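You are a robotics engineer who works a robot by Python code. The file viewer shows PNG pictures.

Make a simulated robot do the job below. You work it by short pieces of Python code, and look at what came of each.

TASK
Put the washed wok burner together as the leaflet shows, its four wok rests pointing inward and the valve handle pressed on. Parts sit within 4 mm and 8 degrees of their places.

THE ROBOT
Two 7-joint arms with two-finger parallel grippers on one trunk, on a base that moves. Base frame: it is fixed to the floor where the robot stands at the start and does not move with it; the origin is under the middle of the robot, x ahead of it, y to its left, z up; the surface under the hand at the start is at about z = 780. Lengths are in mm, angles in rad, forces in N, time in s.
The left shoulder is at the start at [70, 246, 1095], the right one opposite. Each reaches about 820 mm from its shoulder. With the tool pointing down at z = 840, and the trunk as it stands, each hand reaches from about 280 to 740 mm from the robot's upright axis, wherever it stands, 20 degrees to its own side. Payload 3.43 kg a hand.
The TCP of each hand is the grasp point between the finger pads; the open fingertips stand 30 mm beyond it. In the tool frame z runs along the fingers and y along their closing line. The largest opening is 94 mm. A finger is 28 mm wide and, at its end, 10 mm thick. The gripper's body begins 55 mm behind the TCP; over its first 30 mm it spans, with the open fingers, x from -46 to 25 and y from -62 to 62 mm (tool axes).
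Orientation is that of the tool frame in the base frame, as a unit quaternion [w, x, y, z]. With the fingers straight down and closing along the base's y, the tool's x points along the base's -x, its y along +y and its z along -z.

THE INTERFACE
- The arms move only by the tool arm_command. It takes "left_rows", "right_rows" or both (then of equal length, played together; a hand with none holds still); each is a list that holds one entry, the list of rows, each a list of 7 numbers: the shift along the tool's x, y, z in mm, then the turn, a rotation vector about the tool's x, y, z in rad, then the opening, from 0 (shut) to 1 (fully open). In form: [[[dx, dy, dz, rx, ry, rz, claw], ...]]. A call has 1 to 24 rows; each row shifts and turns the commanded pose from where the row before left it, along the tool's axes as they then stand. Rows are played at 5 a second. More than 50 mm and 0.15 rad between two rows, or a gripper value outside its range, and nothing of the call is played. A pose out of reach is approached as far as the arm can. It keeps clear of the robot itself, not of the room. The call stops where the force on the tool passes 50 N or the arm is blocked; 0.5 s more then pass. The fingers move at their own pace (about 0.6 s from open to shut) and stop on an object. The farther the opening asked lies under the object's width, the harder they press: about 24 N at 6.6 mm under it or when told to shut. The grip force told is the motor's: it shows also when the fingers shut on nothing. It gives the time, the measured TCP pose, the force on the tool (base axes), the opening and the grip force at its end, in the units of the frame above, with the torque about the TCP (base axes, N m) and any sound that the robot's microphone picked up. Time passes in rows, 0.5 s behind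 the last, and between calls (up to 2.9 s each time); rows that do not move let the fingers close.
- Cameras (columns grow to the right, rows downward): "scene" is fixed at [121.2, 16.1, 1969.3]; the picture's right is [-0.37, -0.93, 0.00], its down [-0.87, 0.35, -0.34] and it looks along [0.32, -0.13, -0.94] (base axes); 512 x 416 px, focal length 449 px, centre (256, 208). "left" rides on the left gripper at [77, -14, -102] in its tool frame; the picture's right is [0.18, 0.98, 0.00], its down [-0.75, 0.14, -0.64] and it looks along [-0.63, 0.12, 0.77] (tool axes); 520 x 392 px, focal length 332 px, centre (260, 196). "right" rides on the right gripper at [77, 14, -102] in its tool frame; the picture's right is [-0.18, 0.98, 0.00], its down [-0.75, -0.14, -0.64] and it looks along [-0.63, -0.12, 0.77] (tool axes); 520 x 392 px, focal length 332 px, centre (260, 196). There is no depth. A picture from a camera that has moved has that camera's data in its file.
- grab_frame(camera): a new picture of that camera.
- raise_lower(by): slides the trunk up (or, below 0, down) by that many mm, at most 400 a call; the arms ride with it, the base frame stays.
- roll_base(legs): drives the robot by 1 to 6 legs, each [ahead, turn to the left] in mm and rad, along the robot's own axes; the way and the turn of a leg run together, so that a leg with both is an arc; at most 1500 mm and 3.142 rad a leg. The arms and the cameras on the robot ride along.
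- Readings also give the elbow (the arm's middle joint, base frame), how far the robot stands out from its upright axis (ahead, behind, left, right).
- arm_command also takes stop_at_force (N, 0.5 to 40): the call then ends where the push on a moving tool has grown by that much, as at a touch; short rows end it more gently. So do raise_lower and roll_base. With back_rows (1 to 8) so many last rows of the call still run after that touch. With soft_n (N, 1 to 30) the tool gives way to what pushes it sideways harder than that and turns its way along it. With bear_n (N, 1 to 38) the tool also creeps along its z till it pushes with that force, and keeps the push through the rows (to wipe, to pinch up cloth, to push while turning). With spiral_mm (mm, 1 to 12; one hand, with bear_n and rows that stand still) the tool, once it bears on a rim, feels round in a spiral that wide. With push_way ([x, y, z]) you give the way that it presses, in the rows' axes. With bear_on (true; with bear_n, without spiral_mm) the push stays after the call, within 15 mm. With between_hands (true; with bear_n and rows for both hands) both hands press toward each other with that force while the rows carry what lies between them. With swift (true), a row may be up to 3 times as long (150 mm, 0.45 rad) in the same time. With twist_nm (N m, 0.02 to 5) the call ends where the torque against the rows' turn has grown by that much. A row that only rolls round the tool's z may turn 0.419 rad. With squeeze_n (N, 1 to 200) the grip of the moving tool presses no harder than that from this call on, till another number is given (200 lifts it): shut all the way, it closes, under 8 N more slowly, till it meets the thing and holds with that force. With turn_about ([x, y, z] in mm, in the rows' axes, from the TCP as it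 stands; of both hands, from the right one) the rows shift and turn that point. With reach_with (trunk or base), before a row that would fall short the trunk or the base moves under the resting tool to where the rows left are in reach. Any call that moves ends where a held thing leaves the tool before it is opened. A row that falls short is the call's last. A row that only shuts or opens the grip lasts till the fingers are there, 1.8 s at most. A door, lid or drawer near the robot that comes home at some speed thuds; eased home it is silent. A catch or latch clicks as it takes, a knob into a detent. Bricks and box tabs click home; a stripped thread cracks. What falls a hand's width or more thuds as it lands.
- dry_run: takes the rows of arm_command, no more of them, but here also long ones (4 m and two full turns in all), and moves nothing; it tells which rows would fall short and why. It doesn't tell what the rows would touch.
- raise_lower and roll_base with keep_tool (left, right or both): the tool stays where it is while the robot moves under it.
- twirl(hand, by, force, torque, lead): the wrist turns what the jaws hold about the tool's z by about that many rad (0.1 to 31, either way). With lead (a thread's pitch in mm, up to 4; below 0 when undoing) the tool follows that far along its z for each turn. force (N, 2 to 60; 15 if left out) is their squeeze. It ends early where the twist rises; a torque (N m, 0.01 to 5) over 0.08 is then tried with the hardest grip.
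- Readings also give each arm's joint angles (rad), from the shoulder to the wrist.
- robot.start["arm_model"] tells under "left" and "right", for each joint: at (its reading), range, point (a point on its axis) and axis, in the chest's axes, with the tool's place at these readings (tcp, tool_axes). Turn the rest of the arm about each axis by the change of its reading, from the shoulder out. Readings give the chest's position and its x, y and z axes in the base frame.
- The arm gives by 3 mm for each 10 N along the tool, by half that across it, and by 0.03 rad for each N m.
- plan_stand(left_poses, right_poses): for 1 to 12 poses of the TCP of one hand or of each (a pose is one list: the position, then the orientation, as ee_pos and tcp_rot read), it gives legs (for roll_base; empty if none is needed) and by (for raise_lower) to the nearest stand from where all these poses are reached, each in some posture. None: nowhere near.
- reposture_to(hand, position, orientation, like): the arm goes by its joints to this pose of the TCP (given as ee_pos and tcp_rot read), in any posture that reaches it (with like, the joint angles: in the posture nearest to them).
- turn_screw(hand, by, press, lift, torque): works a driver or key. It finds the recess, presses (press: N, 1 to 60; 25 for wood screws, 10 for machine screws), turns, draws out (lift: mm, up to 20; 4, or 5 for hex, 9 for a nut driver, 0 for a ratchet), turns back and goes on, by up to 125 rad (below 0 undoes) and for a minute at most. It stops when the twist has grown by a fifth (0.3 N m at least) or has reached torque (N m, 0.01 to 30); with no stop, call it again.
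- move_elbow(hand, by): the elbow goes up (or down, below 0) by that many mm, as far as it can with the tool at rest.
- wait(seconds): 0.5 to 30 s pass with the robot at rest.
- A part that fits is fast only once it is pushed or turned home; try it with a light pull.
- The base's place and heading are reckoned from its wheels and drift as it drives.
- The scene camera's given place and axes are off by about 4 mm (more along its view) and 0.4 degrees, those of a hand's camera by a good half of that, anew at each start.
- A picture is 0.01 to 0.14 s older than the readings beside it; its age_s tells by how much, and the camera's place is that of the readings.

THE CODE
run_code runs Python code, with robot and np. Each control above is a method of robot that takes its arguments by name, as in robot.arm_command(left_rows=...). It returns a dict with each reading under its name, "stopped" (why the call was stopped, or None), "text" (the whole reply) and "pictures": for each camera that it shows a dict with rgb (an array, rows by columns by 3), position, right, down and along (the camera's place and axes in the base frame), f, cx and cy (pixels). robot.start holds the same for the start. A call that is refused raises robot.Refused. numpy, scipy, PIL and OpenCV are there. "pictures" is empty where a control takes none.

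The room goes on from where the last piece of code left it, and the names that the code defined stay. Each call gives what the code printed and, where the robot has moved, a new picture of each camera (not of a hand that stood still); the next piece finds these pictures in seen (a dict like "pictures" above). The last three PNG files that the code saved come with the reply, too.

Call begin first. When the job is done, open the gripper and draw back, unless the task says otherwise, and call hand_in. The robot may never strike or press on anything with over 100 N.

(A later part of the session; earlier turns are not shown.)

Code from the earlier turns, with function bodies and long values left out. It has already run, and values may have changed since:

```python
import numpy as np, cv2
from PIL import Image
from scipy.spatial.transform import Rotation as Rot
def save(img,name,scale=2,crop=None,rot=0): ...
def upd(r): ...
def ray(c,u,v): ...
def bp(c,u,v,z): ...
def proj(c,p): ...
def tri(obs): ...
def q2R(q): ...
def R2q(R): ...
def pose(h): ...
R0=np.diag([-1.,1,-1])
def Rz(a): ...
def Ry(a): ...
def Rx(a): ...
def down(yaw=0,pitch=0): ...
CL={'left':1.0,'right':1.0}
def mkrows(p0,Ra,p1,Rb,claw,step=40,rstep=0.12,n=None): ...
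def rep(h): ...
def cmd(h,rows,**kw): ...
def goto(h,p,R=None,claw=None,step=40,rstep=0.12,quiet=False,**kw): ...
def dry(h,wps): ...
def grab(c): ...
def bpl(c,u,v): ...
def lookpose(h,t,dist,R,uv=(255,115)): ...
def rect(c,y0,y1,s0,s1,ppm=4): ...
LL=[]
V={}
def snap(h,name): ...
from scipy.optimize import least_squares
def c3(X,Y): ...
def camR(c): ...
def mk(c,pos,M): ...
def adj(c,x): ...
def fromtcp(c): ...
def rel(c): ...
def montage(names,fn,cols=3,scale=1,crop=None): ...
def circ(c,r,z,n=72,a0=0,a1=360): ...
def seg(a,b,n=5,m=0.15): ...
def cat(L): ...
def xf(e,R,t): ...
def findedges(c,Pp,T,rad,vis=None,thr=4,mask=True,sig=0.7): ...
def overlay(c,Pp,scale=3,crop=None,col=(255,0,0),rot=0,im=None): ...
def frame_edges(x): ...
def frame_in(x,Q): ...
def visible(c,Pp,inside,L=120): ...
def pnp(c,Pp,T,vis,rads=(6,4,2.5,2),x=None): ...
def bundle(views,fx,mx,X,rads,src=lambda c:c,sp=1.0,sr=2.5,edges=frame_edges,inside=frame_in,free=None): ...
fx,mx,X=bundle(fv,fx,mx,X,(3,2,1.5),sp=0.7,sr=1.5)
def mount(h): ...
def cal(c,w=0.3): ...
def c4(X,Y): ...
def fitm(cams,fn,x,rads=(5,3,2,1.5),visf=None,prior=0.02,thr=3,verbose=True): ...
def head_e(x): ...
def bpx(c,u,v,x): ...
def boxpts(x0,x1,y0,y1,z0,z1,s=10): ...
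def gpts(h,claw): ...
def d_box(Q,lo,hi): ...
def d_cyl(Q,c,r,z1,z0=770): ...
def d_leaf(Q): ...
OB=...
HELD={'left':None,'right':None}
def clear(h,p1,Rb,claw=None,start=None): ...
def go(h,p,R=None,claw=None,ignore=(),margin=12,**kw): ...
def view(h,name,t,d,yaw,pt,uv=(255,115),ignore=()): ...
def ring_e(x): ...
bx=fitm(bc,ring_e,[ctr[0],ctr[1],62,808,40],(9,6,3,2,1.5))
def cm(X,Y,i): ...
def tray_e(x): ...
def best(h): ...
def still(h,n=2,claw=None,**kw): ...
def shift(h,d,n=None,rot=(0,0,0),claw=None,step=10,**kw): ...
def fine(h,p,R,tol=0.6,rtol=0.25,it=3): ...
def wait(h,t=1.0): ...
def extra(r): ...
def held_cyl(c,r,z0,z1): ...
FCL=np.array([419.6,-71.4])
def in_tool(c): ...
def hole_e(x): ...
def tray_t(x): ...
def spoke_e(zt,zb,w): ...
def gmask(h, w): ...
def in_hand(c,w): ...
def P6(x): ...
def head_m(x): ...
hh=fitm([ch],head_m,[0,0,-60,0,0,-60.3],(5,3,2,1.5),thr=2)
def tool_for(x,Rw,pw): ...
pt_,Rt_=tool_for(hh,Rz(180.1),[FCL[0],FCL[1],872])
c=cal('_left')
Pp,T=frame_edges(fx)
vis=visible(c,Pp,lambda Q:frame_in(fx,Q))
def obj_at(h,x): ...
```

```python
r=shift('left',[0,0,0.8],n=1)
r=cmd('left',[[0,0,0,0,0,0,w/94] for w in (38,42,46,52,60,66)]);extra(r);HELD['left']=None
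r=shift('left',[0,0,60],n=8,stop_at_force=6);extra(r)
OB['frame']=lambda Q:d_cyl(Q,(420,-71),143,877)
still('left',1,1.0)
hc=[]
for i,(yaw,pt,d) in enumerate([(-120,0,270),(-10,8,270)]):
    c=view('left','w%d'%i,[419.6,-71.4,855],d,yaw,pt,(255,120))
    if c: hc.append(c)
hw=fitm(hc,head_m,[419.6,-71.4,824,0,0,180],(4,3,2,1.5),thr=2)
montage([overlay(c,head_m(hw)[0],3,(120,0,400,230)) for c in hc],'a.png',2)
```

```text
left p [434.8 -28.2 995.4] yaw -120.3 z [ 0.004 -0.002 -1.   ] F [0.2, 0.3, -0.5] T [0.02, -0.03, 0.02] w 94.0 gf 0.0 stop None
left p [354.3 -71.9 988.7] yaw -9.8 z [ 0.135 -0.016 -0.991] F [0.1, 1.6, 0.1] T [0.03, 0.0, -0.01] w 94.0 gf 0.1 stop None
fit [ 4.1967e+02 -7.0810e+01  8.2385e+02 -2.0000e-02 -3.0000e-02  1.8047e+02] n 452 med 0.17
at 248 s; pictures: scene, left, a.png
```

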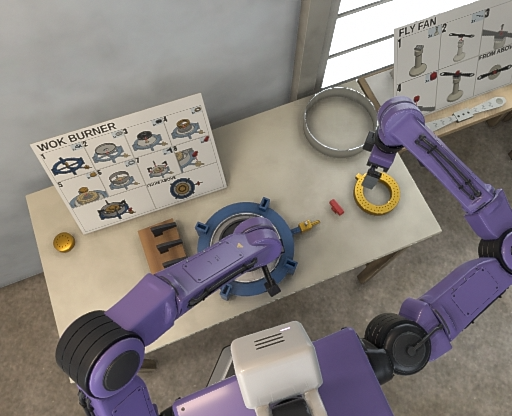

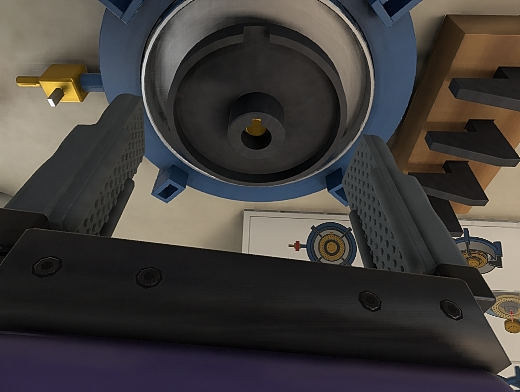

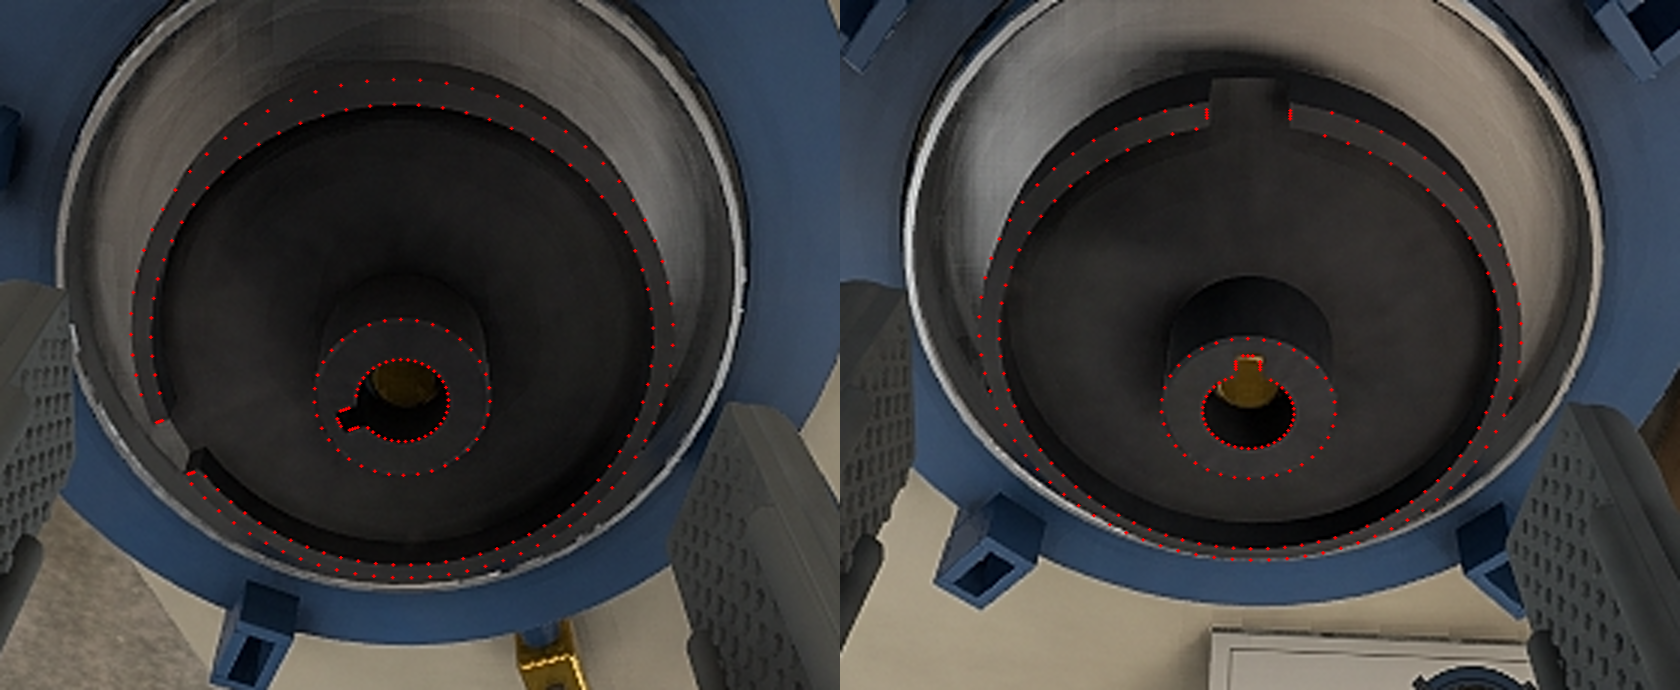

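```python
go('left',[430,300,1000],down(0,0))
def ring_m(x):  # origin bottom centre, +x to the lug
    L=[circ((0,0),63.5,20,72),circ((0,0),41.4,20,60)]
    for s in (1,-1): L+=[seg((65,s*6.8,14),(75.5,s*6.8,14),4,.25)]
    L+=[seg((75.5,-6.8,14),(75.5,6.8,14),4,.25)]
    return xf(cat(L),*P6(x))
def blobs(c):
    g=c['rgb'].astype(float);y=g[...,0]+g[...,1]
    bg=cv2.medianBlur((y/2).astype(np.uint8),11).astype(float);d=(bg-y/2)/(bg+1)
    yel=cv2.medianBlur(c['rgb'],11).astype(float);ok=(yel[...,0]>1.5*yel[...,2])
    n,lab,st,_=cv2.connectedComponentsWithStats(((d>0.22)&ok).astype(np.uint8));out=[]
    for i in range(1,n):
        if 2<=st[i,4]<=90 and max(st[i,2],st[i,3])<14:
            v,u=np.where(lab==i);w=d[v,u];out.append([(u*w).sum()/w.sum()+.5,(v*w).sum()/w.sum()+.5])
    return np.array(out)
bc=[cal('b%d'%i) for i in range(3)]
for c in bc:
    B=blobs(c);Q=np.array([bp(c,u,v,800.5) for u,v in B]);r_=np.hypot(*(Q[:,:2]-bx[:2]).T);a_=np.degrees(np.arctan2(*(Q[:,:2]-bx[:2]).T[::-1]))
    for lo,hi in ((44,52),(52,61)):
        k=(r_>lo)&(r_<hi);print(k.sum(),np.median(r_[k]).round(2),(np.degrees(np.angle(np.exp(1j*np.radians(a_[k])*36).mean()))/36).round(2),end=' | ')
    print()
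c1=view('right','b3',[436.7,-477.8,800],250,0,-5,(265,115))
rw=fitm([c1],ring_m,[436.7,-477.8,780.5,0,0,20],(6,4,2,1.5),prior=np.array([.02,.02,3,3,3,.02]))
Image.fromarray(overlay(c1,ring_m(rw)[0],3,(120,0,400,230))).save('a.png')
```

```text
left p [428.5 302.7 996.9] yaw -0.0 z [-0.002 -0.008 -1.   ] F [-0.7, 0.6, -0.5] T [0.01, 0.02, 0.03] w 94.0 gf 0.1 stop None
36 48.24 0.07 | 36 57.29 -4.9 | 
36 48.24 0.09 | 36 57.18 -4.92 | 
36 48.17 0.09 | 36 57.2 -4.9 | 
right p [ 412.8 -475.   922.8] yaw 0.1 z [-0.086  0.002 -0.996] F [0.3, 0.0, 0.2] T [-0.03, -0.04, 0.01] w 94.0 gf 0.2 stop None
fit [ 4.3722e+02 -4.7742e+02  7.8052e+02 -7.0000e-02 -2.3000e-01  2.0920e+01] n 150 med 0.14
at 253 s; pictures: scene, right, left, a.png
```

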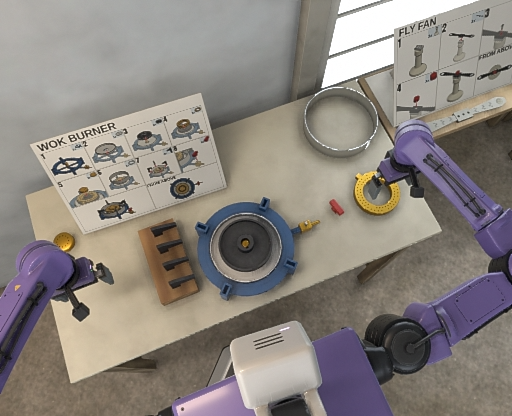

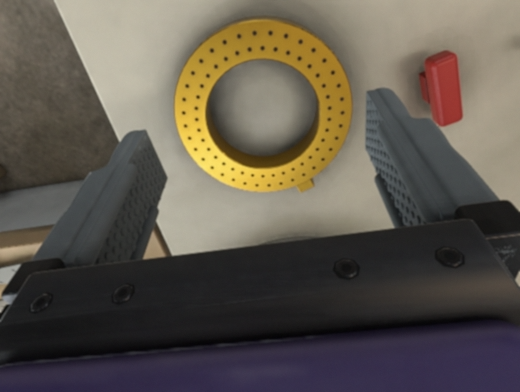

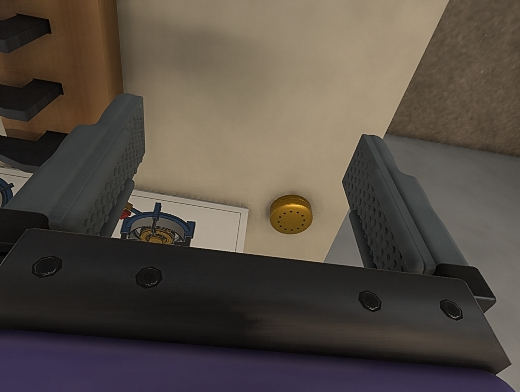

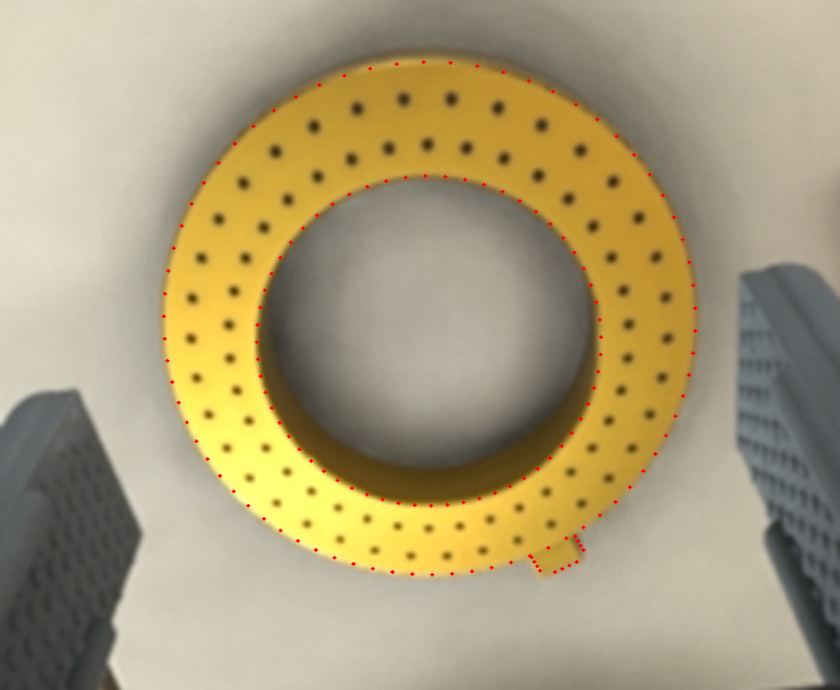

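```python
HO=np.vstack([circ((0,0),48.2,20,36)[0],circ((0,0),57.2,20,36,5,365)[0]])
def ring_fit(c,x,prior=np.array([.01,.01,.02,.02,.02,.01])):
    x=np.array(x,float);x0=x.copy();B=blobs(c)
    if 'mask' in c: B=B[c['mask'][B[:,1].astype(int),B[:,0].astype(int)]==0]
    for th in (7,4,2):
        Ro,to=P6(x);uv=proj(c,HO@Ro.T+to);D_=np.linalg.norm(B[:,None]-uv[None],axis=2);j=D_.argmin(1);k=D_.min(1)<th
        def res(y):
            Ro,to=P6(y);return np.r_[(proj(c,HO[j[k]]@Ro.T+to)-B[k]).ravel(),(y-x0)*prior]
        s=least_squares(res,x,loss='soft_l1',f_scale=.3);x=s.x
    print('ring',x.round(2),k.sum(),np.median(abs(s.fun)).round(2));return x
np.set_printoptions(suppress=True)
rw=ring_fit(c1,[437,-477.6,780.5,0,0,20.1],np.array([.01,.01,3,3,3,.01]))
g=np.array([rw[0],rw[1]+51.6,0])
go('right',g+[0,0,865],down(0,0),claw=0.42)
fine('right',g+[0,0,840],down(0,0),it=2)
r=shift('right',[0,0,-20.5],n=6,stop_at_force=4);extra(r)
fine('right',g+[0,0,819.3],down(0,0),it=1)
r=cmd('right',[[0,0,0,0,0,0,w/94] for w in (32,27,24,21,15,0)]);extra(r);wait('right')
pg,Rg=best('right');V['bg']=V['_right'];print(pg)
r=shift('right',[0,0,20],n=8);extra(r);wait('right',1.5)
pb,Rb=best('right');V['bl']=V['_right'];print(pb)
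rh0=ring_fit(in_hand('bg',24),[0,-51.6,-39,0,0,20.1])
rh=ring_fit(in_hand('bl',24),rh0)
montage([overlay(in_hand(k,24),ring_m(x_)[0],2,(0,0,400,260)) for k,x_ in (('bg',rh0),('bl',rh))],'a.png',2)
```

```text
ring [ 437.55 -477.51  780.46    0.     -0.03   20.14] 72 0.04
right p [ 437.6 -428.4  867.4] yaw -0.0 z [-0.004 -0.004 -1.   ] F [0.0, -0.5, 0.1] T [0.03, -0.01, 0.02] w 39.9 gf 0.0 stop None
fine right 2 at [ 437.2 -425.8  840.2] err [ 0.4 -0.1 -0.2] [-0.2  -0.22  0.03]
fine right 1 at [ 436.9 -426.7  820.2] err [ 0.6  0.8 -0.9] [-0.1   0.17  0.02]
right meanF [-0.56, 0.35, 0.41] T [0.04, 0.05, -0.04] w 25.1 gf 24.1
[ 436.91638723 -426.27877348  819.13064649]
right meanF [0.06, -0.1, -6.07] T [0.31, 0.0, 0.0] w 25.1 gf 24.1
[ 438.25329969 -426.29239638  839.16586445]
ring [  0.76 -51.58 -38.59  -0.01   0.07  21.21] 57 0.05
ring [  0.88 -51.48 -39.11   0.44   0.06  21.32] 56 0.05
at 264 s; pictures: scene, right, a.png
```

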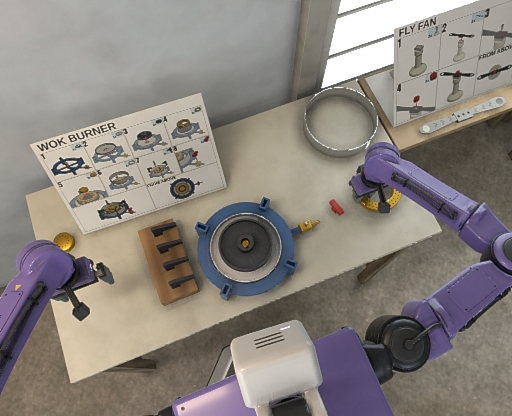

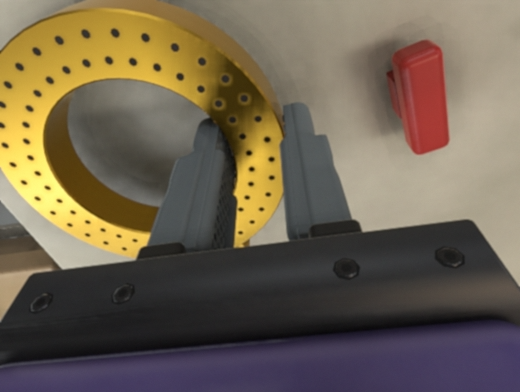

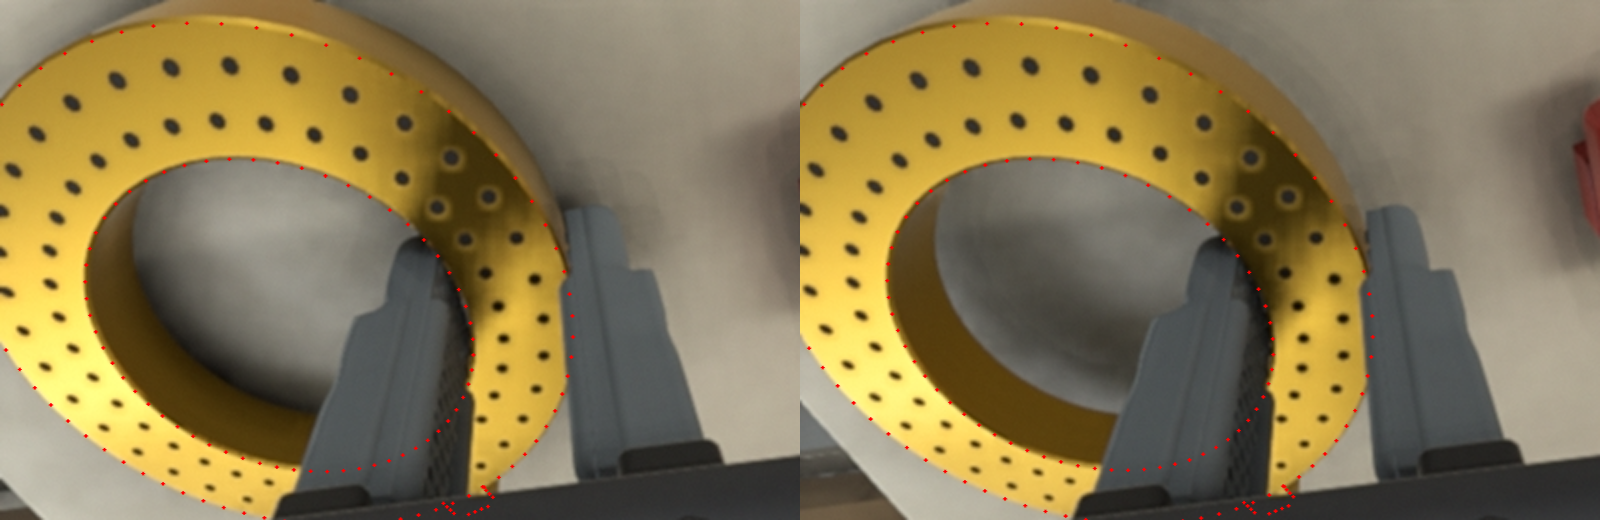

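```python
del OB['ring']
HELD['right']=held_cyl((0,-51.5),76,19,40)
p,_=pose('right')
goto('right',[p[0],p[1],945],down(0,0),step=12)
pt_,Rt_=tool_for(rh,Rz(180.4),[419.0,-70.9,900]);print(pt_)
r=dry('right',[(pt_,Rt_),(pt_-[0,0,55],Rt_)])
assert 'every row' in r['text']
go('right',pt_,Rt_,step=15,rstep=0.1)
rh=ring_fit(in_hand(snap('right','_right'),25),rh)
pt_,Rt_=tool_for(rh,Rz(180.4),[419.0,-70.9,882])
goto('right',pt_+[0,0,3],Rt_,step=8)
fine('right',pt_,Rt_,it=2)
c=cal('_right');V['bh']=V['_right']
Image.fromarray(overlay(c,head_m([419.0,-70.9,825.3,0,0,180.4])[0],3,(0,0,520,280))).save('a.png');wait('right')
```

```text
right p [ 437.5 -427.   943.9] yaw 0.1 z [-0.002 -0.    -1.   ] F [0.1, 1.0, -5.6] T [0.35, 0.02, 0.01] w 25.1 gf 24.2 stop None
[ 401.37285316 -119.59315104  938.71905468]
every row is in reach
right p [ 403.1 -118.   939. ] yaw 158.8 z [ 0.007  0.007 -1.   ] F [0.2, 0.6, -6.0] T [-0.3, 0.14, 0.02] w 25.1 gf 24.2 stop None
ring [  0.81 -51.44 -39.45   0.67   0.26  21.27] 56 0.04
right p [ 401.4 -120.5  923.7] yaw 159.0 z [-0.002  0.011 -1.   ] F [-1.1, 0.5, -6.6] T [-0.31, 0.14, 0.01] w 25.1 gf 24.2 stop None
fine right 2 at [ 402.4 -120.   920.8] err [-0.9  0.3  0. ] [-0.24  0.04 -0.06]
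right meanF [0.0, -0.02, -6.12] T [-0.34, 0.07, 0.01] w 25.1 gf 23.6
at 276 s; pictures: scene, right, a.png
```

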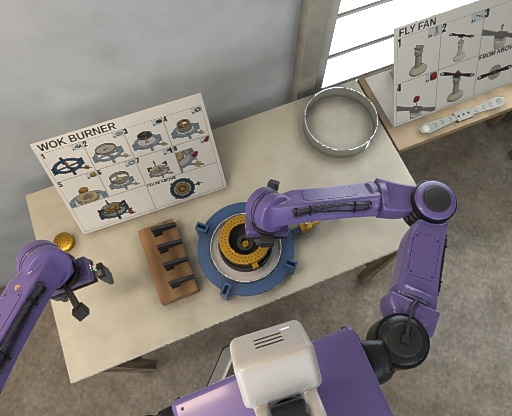

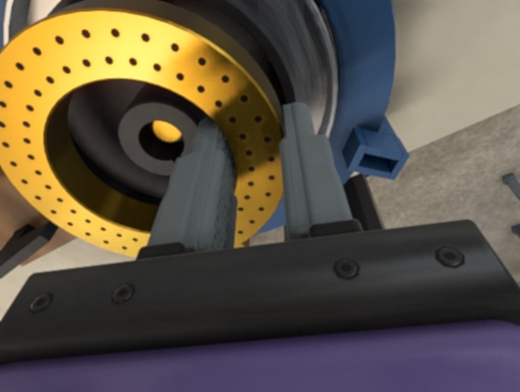

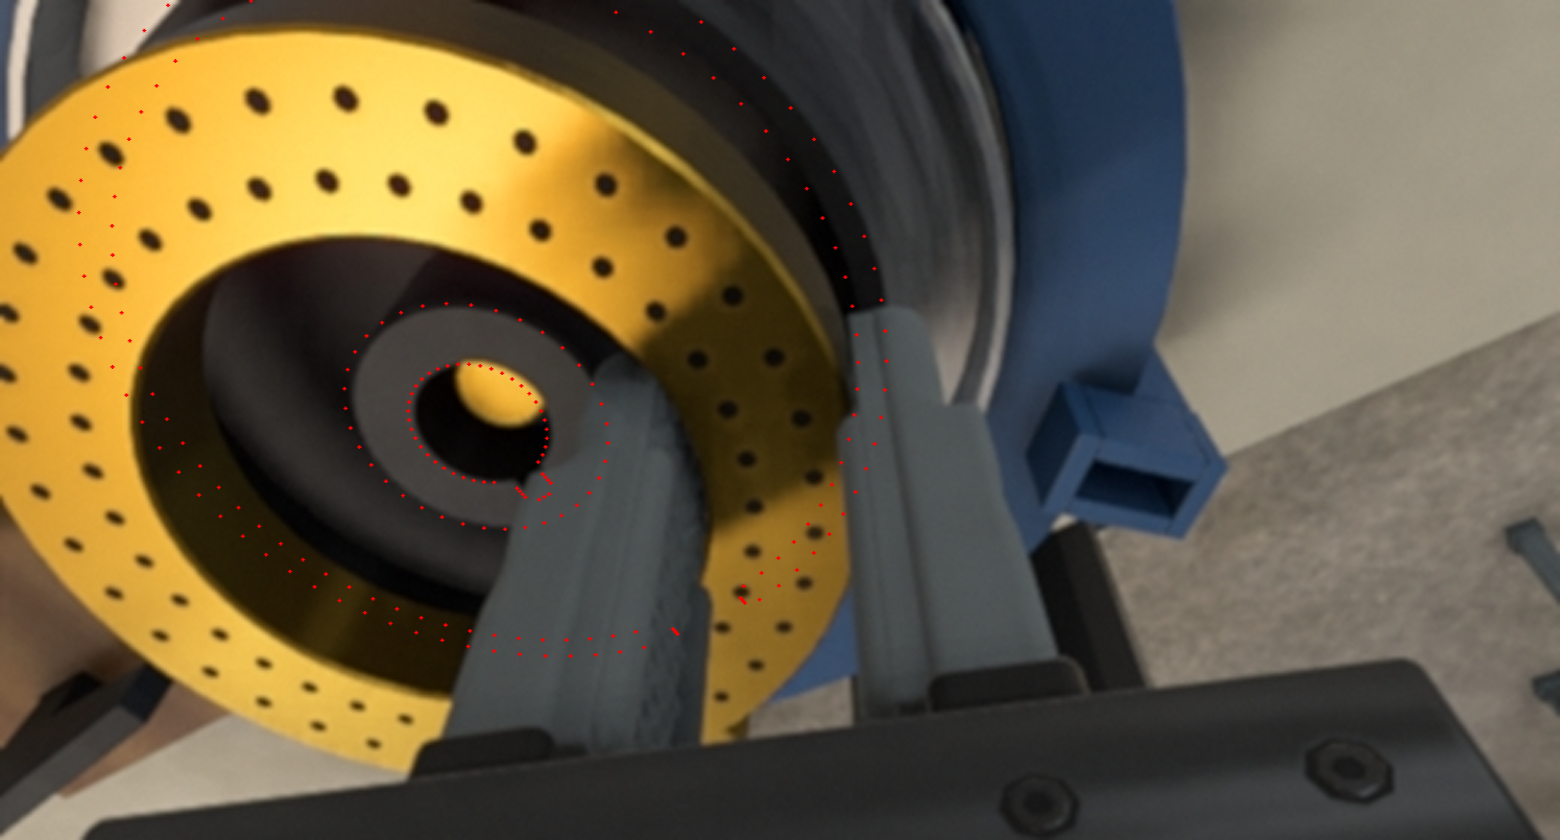

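```python
rh=ring_fit(in_hand('_right',25),rh)
pt_,Rt_=tool_for(rh,Rz(180.4),[419.0,-70.9,865])
p,_=best('right')
r=shift('right',pt_-p,n=6,stop_at_force=4);extra(r)
fine('right',pt_,Rt_,it=2,tol=0.5);V['b5']=V['_right']
r=shift('right',[0,0,-17],n=17,stop_at_force=4);extra(r)
po,eo=obj_at('right',rh);print(po.round(1),eo.round(1));wait('right')
rh2=ring_fit(in_hand('_right',25),rh)
montage(['b5','_right'],'a.png',2,1.8,(0,0,420,270))
```

```text
ring [  0.8  -51.44 -39.44   0.68   0.27  21.27] 56 0.05
fine right 2 at [ 400.9 -119.6  903.4] err [ 0.5 -0.1  0.4] [ 0.22 -0.09 -0.05]
  >> stopped in row 15 (right hand): the force on the tool changed by as much as was asked; the commanded pose now lies on the row's line, as far along as the tool got
[417.9 -71.4 852. ] [   0.3   -0.1 -179.6]
right meanF [-0.36, 0.35, -5.25] T [-0.33, 0.08, 0.01] w 25.1 gf 24.0
ring [  0.82 -51.45 -39.47   0.68   0.27  21.28] 56 0.04
at 284 s; pictures: scene, right, a.png
```

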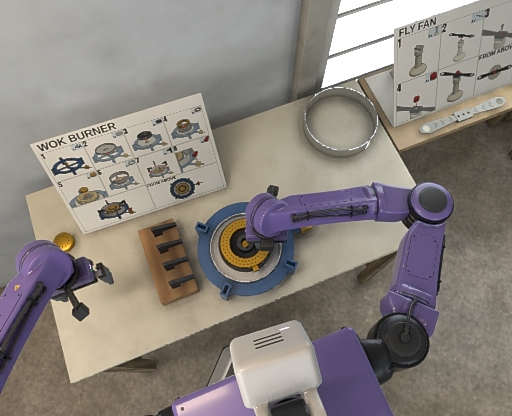

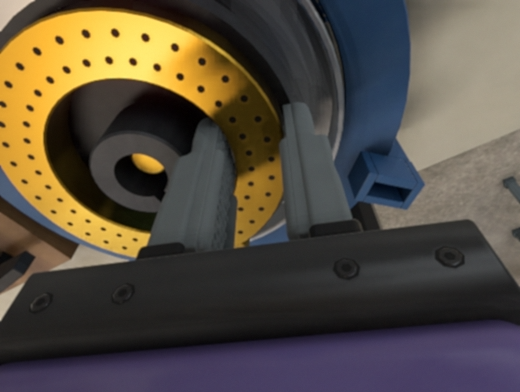

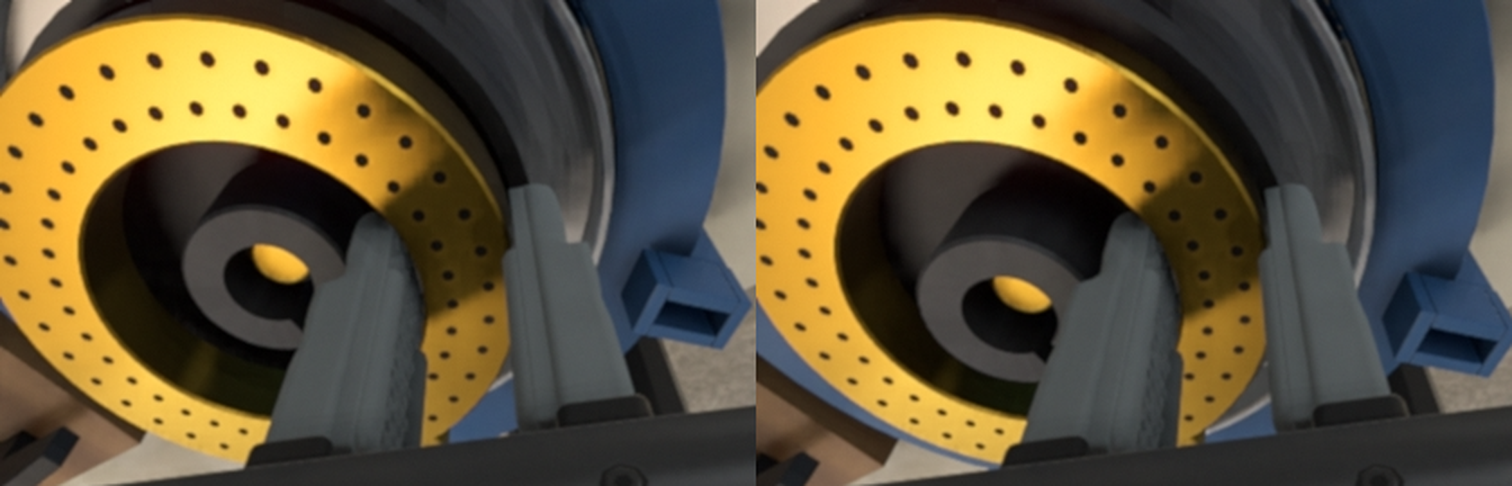

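```python
r=shift('right',[0.4,0.2,0.7],n=1);extra(r)
r=cmd('right',[[0,0,0,0,0,0,w/94] for w in (18,21,23,24,25,26,28,30,31)]);extra(r);wait('right',0.5)
HELD['right']=None
r=shift('right',[0,0,55],n=10,stop_at_force=4);extra(r)
still('right',1,1.0)
bc=[]
for i,(yaw,pt,d) in enumerate([(150,0,270),(10,10,270)]):
    c=view('right','x%d'%i,[419,-71,862],d,yaw,pt,(265,120))
    if c: bc.append(c);rw=ring_fit(c,[419,-71,849,0,0,180.4])
montage([overlay(c,ring_m(rw)[0],3,(120,0,400,230)) for c in bc],'a.png',2)
```

```text
right meanF [-0.06, -0.13, -0.02] T [0.0, 0.0, -0.03] w 30.6 gf 0.1
right p [ 456.4  -96.6 1001.2] yaw 150.1 z [-0.     0.006 -1.   ] F [-0.9, -0.8, -0.2] T [0.02, -0.02, -0.02] w 94.1 gf 0.0 stop None
ring [418.96 -71.51 850.28   0.1    0.1  180.41] 72 0.05
right p [349.3 -80.  990.2] yaw 9.9 z [ 0.174  0.027 -0.984] F [-0.2, -0.8, 0.2] T [-0.04, 0.01, 0.04] w 94.1 gf 0.0 stop None
ring [420.12 -70.14 849.65   0.09  -0.18 180.32] 72 0.06
at 296 s; pictures: scene, right, a.png
```

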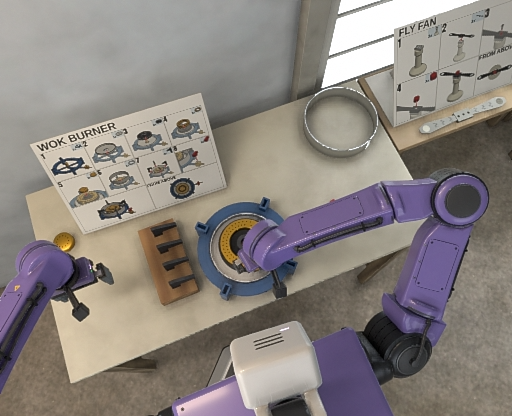

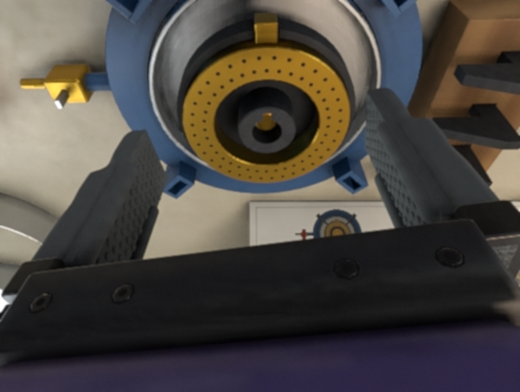

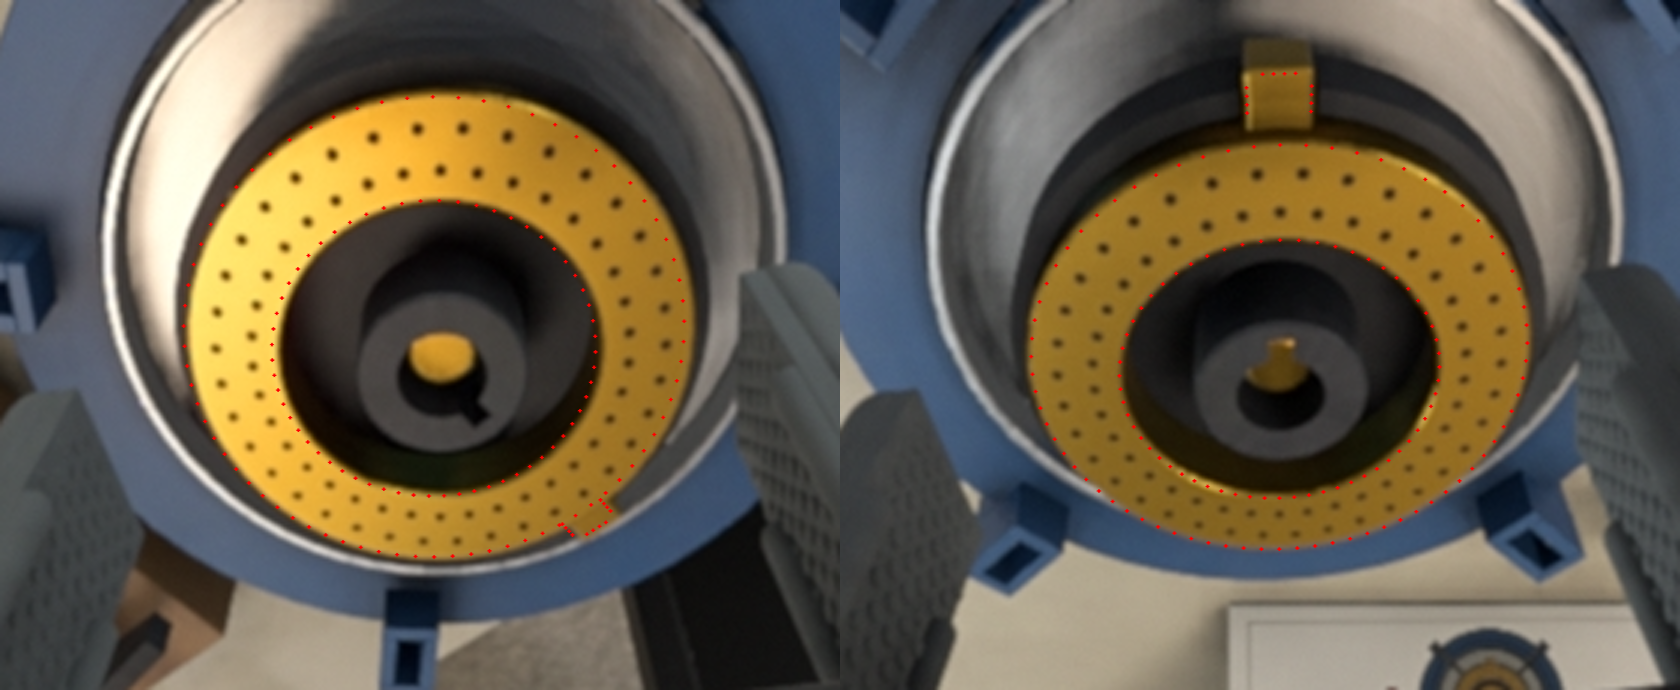

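```python
go('right',[450,-420,1010],down(45,0))
c1=view('left','c2',[629.2,382.6,798],260,0,5,(280,100))
def cap_holes(c,z):
    B=blobs(c);Q=np.array([bp(c,u,v,z) for u,v in B]);m_=np.median(Q[:,:2],0);k=np.hypot(*(Q[:,:2]-m_).T)<22;Q=Q[k];m_=Q[:,:2].mean(0)
    a_=np.arctan2(*(Q[:,:2]-m_).T[::-1]);print(len(Q),m_.round(2),np.hypot(*(Q[:,:2]-m_).T).mean().round(2),(np.degrees(np.angle(np.exp(12j*a_).mean()))/12).round(1))
for k in ('c0','c1','c2'): cap_holes(cal(k),798.4)
for yaw in (-90,-45,0,45,70,90):
    st=(np.array([629.2,382.6,900]),down(yaw,0));CL['left']=0.8
    print(yaw,clear('left',[629.2,382.6,815],down(yaw,0),start=st)['leaflet'])
CL['left']=1.0
im=rect(LL[3],40,200,-160,-50,8);Image.fromarray(im).save('a.png')
ims=[overlay(cal(k),np.vstack([circ((629.2,382.6),27,z,48)[0] for z in (778.5,795)]),5,(210,30,350,170)) for k in ('c0','c2')];montage(ims,'b.png',2)
```

```text
right p [ 447.3 -416.7 1010.2] yaw 45.3 z [-0.006  0.004 -1.   ] F [0.3, 0.0, -1.2] T [0.01, 0.03, -0.02] w 94.1 gf 0.0 stop None
left p [594.1 360.  930.7] yaw -0.0 z [ 0.082  0.    -0.997] F [-0.4, -0.1, 0.6] T [-0.02, 0.02, -0.01] w 94.0 gf 0.0 stop None
20 [676.07 208.89] 8.37 8.0
8 [642.94 364.15] 10.17 13.0
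18 [681.41 216.89] 10.55 4.8
-90 0
-45 21
0 -3
45 -6
70 0
90 1
at 300 s; pictures: scene, right, left, a.png, b.png
```

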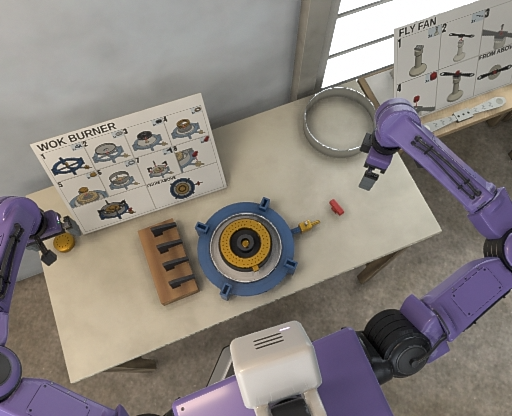

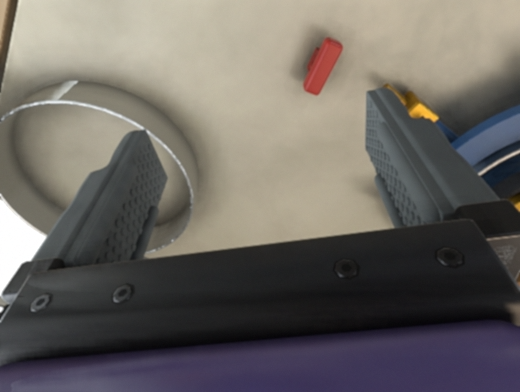

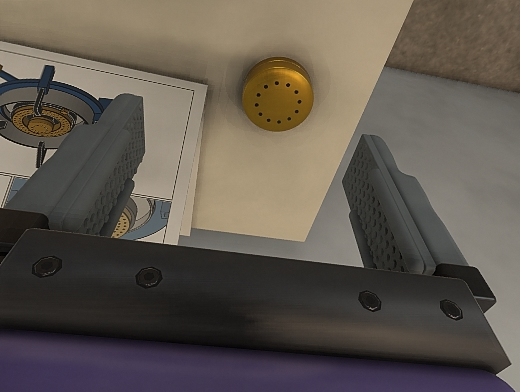

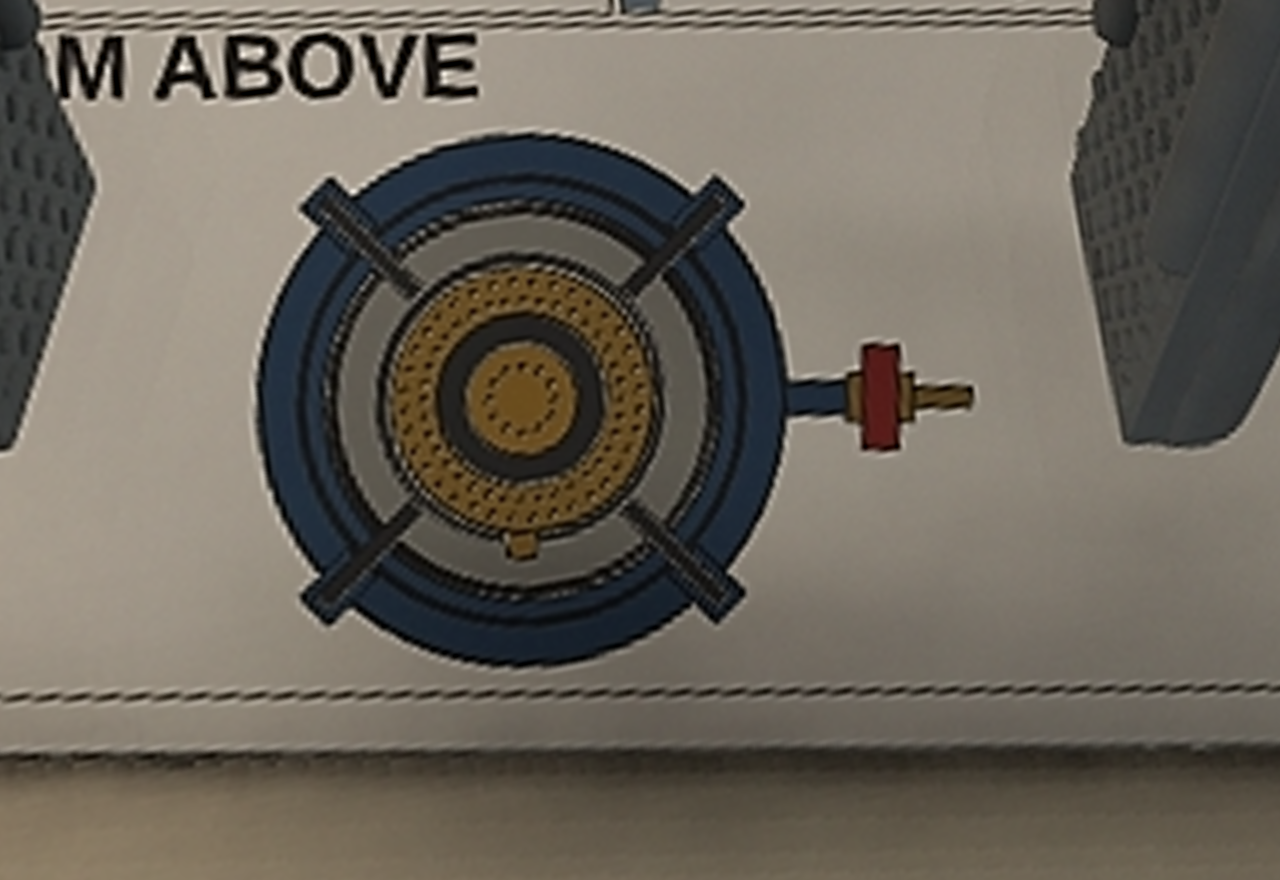

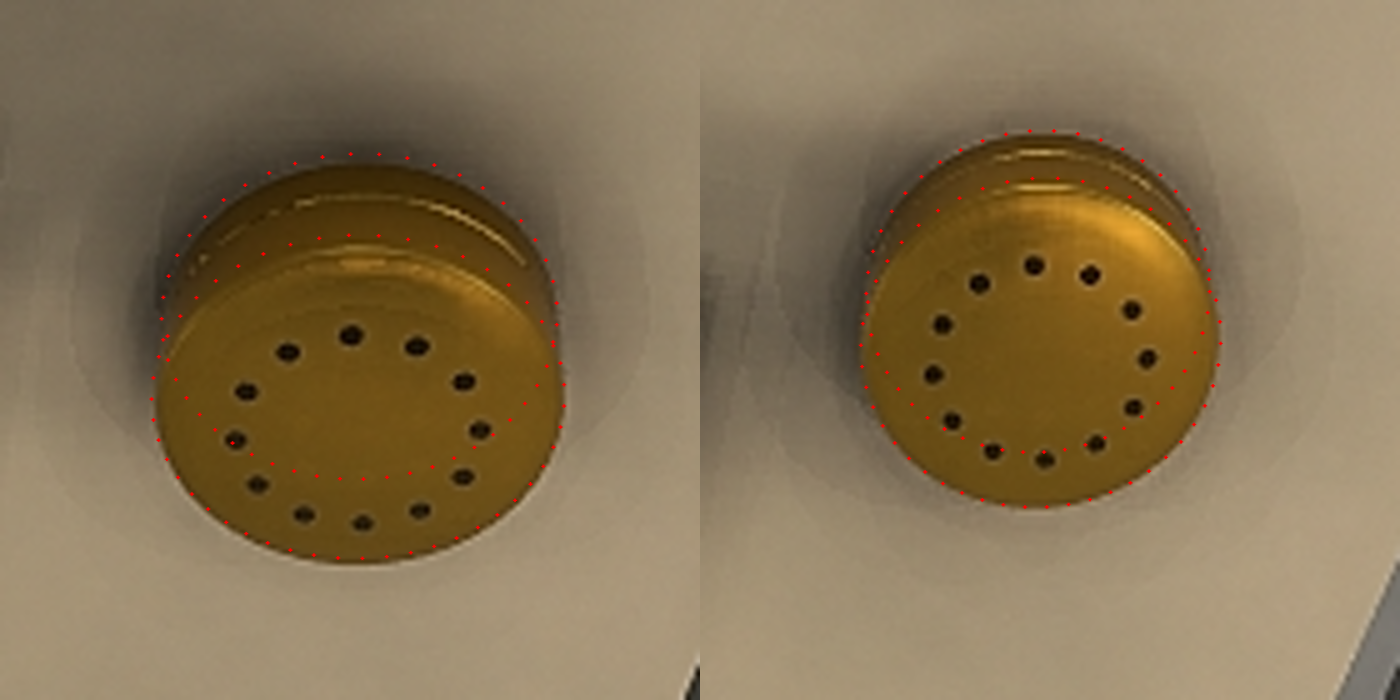

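```python
HCp=circ((0,0),16,20,12)[0]
def cap_fit(c,x,prior=np.array([.01,.01,1,1,1,.001])):
    x=np.array(x,float);B=blobs(c);Ro,to=P6(x);u0=proj(c,to+[0,0,20]);rad=np.linalg.norm(proj(c,HCp@Ro.T+to)-u0,axis=1).max()
    B=B[np.linalg.norm(B-u0,axis=1)<rad*1.25];best_=None;x0=x.copy()
    for da in (0,-10,10):
        y=x0.copy();y[5]+=da
        for th in (12,5,2):
            Ro,to=P6(y);uv=proj(c,HCp@Ro.T+to);D_=np.linalg.norm(B[:,None]-uv[None],axis=2);j=D_.argmin(1);k=D_.min(1)<th
            def res(y):
                Ro,to=P6(y);return np.r_[(proj(c,HCp[j[k]]@Ro.T+to)-B[k]).ravel(),(y-x0)*prior]
            s=least_squares(res,y,loss='soft_l1',f_scale=.3);y=s.x
        if best_ is None or k.sum()>best_[1]: best_=(y,k.sum(),np.median(abs(s.fun)))
    print('cap',best_[0].round(2),best_[1],best_[2].round(2));return best_[0]
for k in ('c0','c1','c2'): cw=cap_fit(cal(k),[629.2,382.6,778.4,0,0,15],np.array([.01,.01,.01,1,1,.001]))
CL['left']=0.75
for yaw in (-65,-55,-45,-35):
    st=(np.array([629.2,382.6,900]),down(yaw,0))
    print(yaw,clear('left',[629.2,382.6,815],down(yaw,0),start=st)['leaflet'])
CL['left']=1.0
go('left',[600,392,910],down(-48,0),claw=0.75)
go('left',[629.2,382.6,850],down(-48,0),step=15,margin=10)
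fine('left',[629.2,382.6,842],down(-48,0),it=2)
c=cal('_left');cw=cap_fit(c,cw,np.array([.01,.01,.01,1,1,.001]))
```

```text
cap [630.36 383.06 777.96   0.04   0.    15.72] 12 0.02
cap [629.51 382.99 777.83  -0.     0.02  15.64] 12 0.03
cap [629.73 382.61 777.69  -0.01  -0.04  15.69] 12 0.03
-65 15
-55 21
-45 20
-35 15
left p [599.5 391.7 912.4] yaw -48.1 z [ 0.007  0.001 -1.   ] F [0.0, 0.0, 0.3] T [-0.02, -0.02, 0.0] w 70.9 gf 0.0 stop None
left p [630.6 381.8 849. ] yaw -48.0 z [-0.003 -0.007 -1.   ] F [0.4, -0.3, -0.2] T [0.0, -0.01, -0.01] w 70.9 gf 0.0 stop None
fine left 2 at [630.4 382.3 843.7] err [-1.2  0.3 -1.7] [-0.21  0.12  0.03]
cap [629.95 383.05 778.19  -0.03  -0.03  15.53] 12 0.02
at 305 s; pictures: scene, left
```

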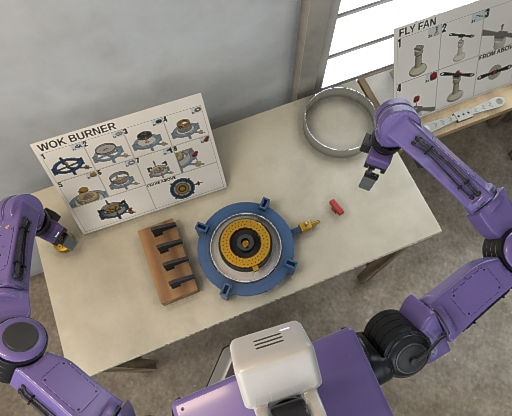

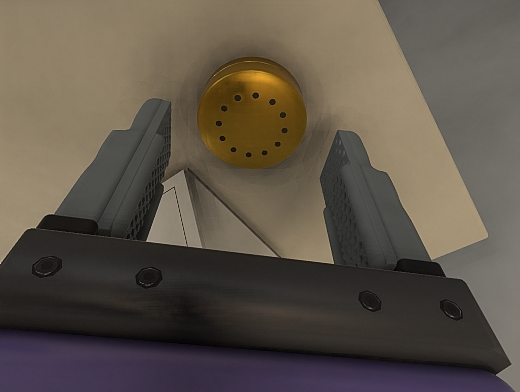

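```python
e=np.r_[cw[:2],815.5]-c['tp']
r=shift('left',e,n=8,stop_at_force=4);extra(r);print(best('left')[0])
r=cmd('left',[[0,0,0,0,0,0,w/94] for w in (62,57,54,51,48,40,0)]);extra(r);wait('left')
pg,Rg=best('left');V['cg']=V['_left'];print(pg)
r=shift('left',[0,0,30],n=8);extra(r);wait('left',1.5)
pb,Rb=best('left');V['cl']=V['_left'];print(pb)
chh=cap_fit(in_hand('cl',52),[0,0,-37,0,0,15.6+48],np.array([.01,.01,.01,.3,.3,.001]))
del OB['cap'];HELD['left']=held_cyl((0,0),27,17,38)
```

```text
[631.64486626 384.59188344 814.41833283]
left meanF [-0.09, 0.3, 0.47] T [-0.03, 0.06, -0.04] w 53.0 gf 23.0
[631.19372378 384.79755985 814.72091572]
left meanF [0.23, -0.03, -1.34] T [0.03, 0.04, -0.01] w 53.0 gf 24.0
[629.68532592 385.29292702 845.01760059]
cap [ -0.17   0.09 -37.76  -0.16   0.03  64.  ] 12 0.04
at 313 s; pictures: scene, left
```

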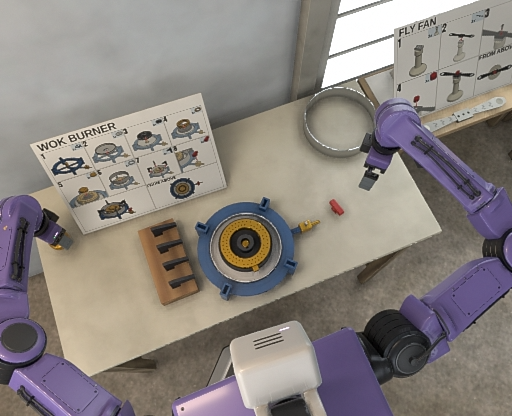

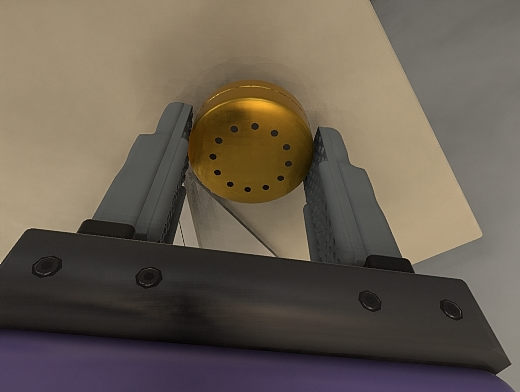

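```python
go('left',[590,385,950],down(-48,0),step=20)
pt_,Rt_=tool_for(chh,Rz(0.1),[419.7,-70.8,910])
go('left',pt_,Rt_,step=25)
pt_,Rt_=tool_for(chh,Rz(0.1),[419.7,-70.8,884])
goto('left',pt_+[0,0,3],Rt_,step=8)
fine('left',pt_,Rt_,it=2)
c=cal('_left');c['mask']=gmask('left',53)
rw=ring_fit(c,[419.7,-70.8,848.5,0,0,180.4])
print(obj_at('left',chh))
Image.fromarray(overlay(c,np.vstack([circ((419.7,-70.8),22,874.9)[0],ring_m([419.7,-70.8,848.5,0,0,180.4])[0]]),3,(60,0,460,260))).save('a.png')
```

```text
left p [590.4 380.9 948.7] yaw -48.1 z [-0.004  0.002 -1.   ] F [-0.4, -0.5, -1.7] T [0.0, -0.03, -0.01] w 53.0 gf 23.5 stop None
left p [419.3 -67.3 947.7] yaw -63.8 z [-0.001  0.006 -1.   ] F [0.3, 0.4, -1.0] T [-0.01, 0.0, -0.01] w 53.0 gf 23.9 stop None
left p [418.3 -73.3 926.5] yaw -64.3 z [ 0.003 -0.002 -1.   ] F [-0.3, -1.0, -1.9] T [0.0, -0.01, 0.02] w 53.0 gf 23.4 stop None
fine left 2 at [419.6 -70.6 921.6] err [ 0.  -0.4  0.2] [ 0.36 -0.05 -0.01]
ring [420.07 -72.43 848.    -0.06  -0.05 180.28] 44 0.04
(array([419.6297335 , -70.59476406, 883.8180447 ]), array([-0.36311867,  0.04736268,  0.1111048 ]))
at 322 s; pictures: scene, left, a.png
```

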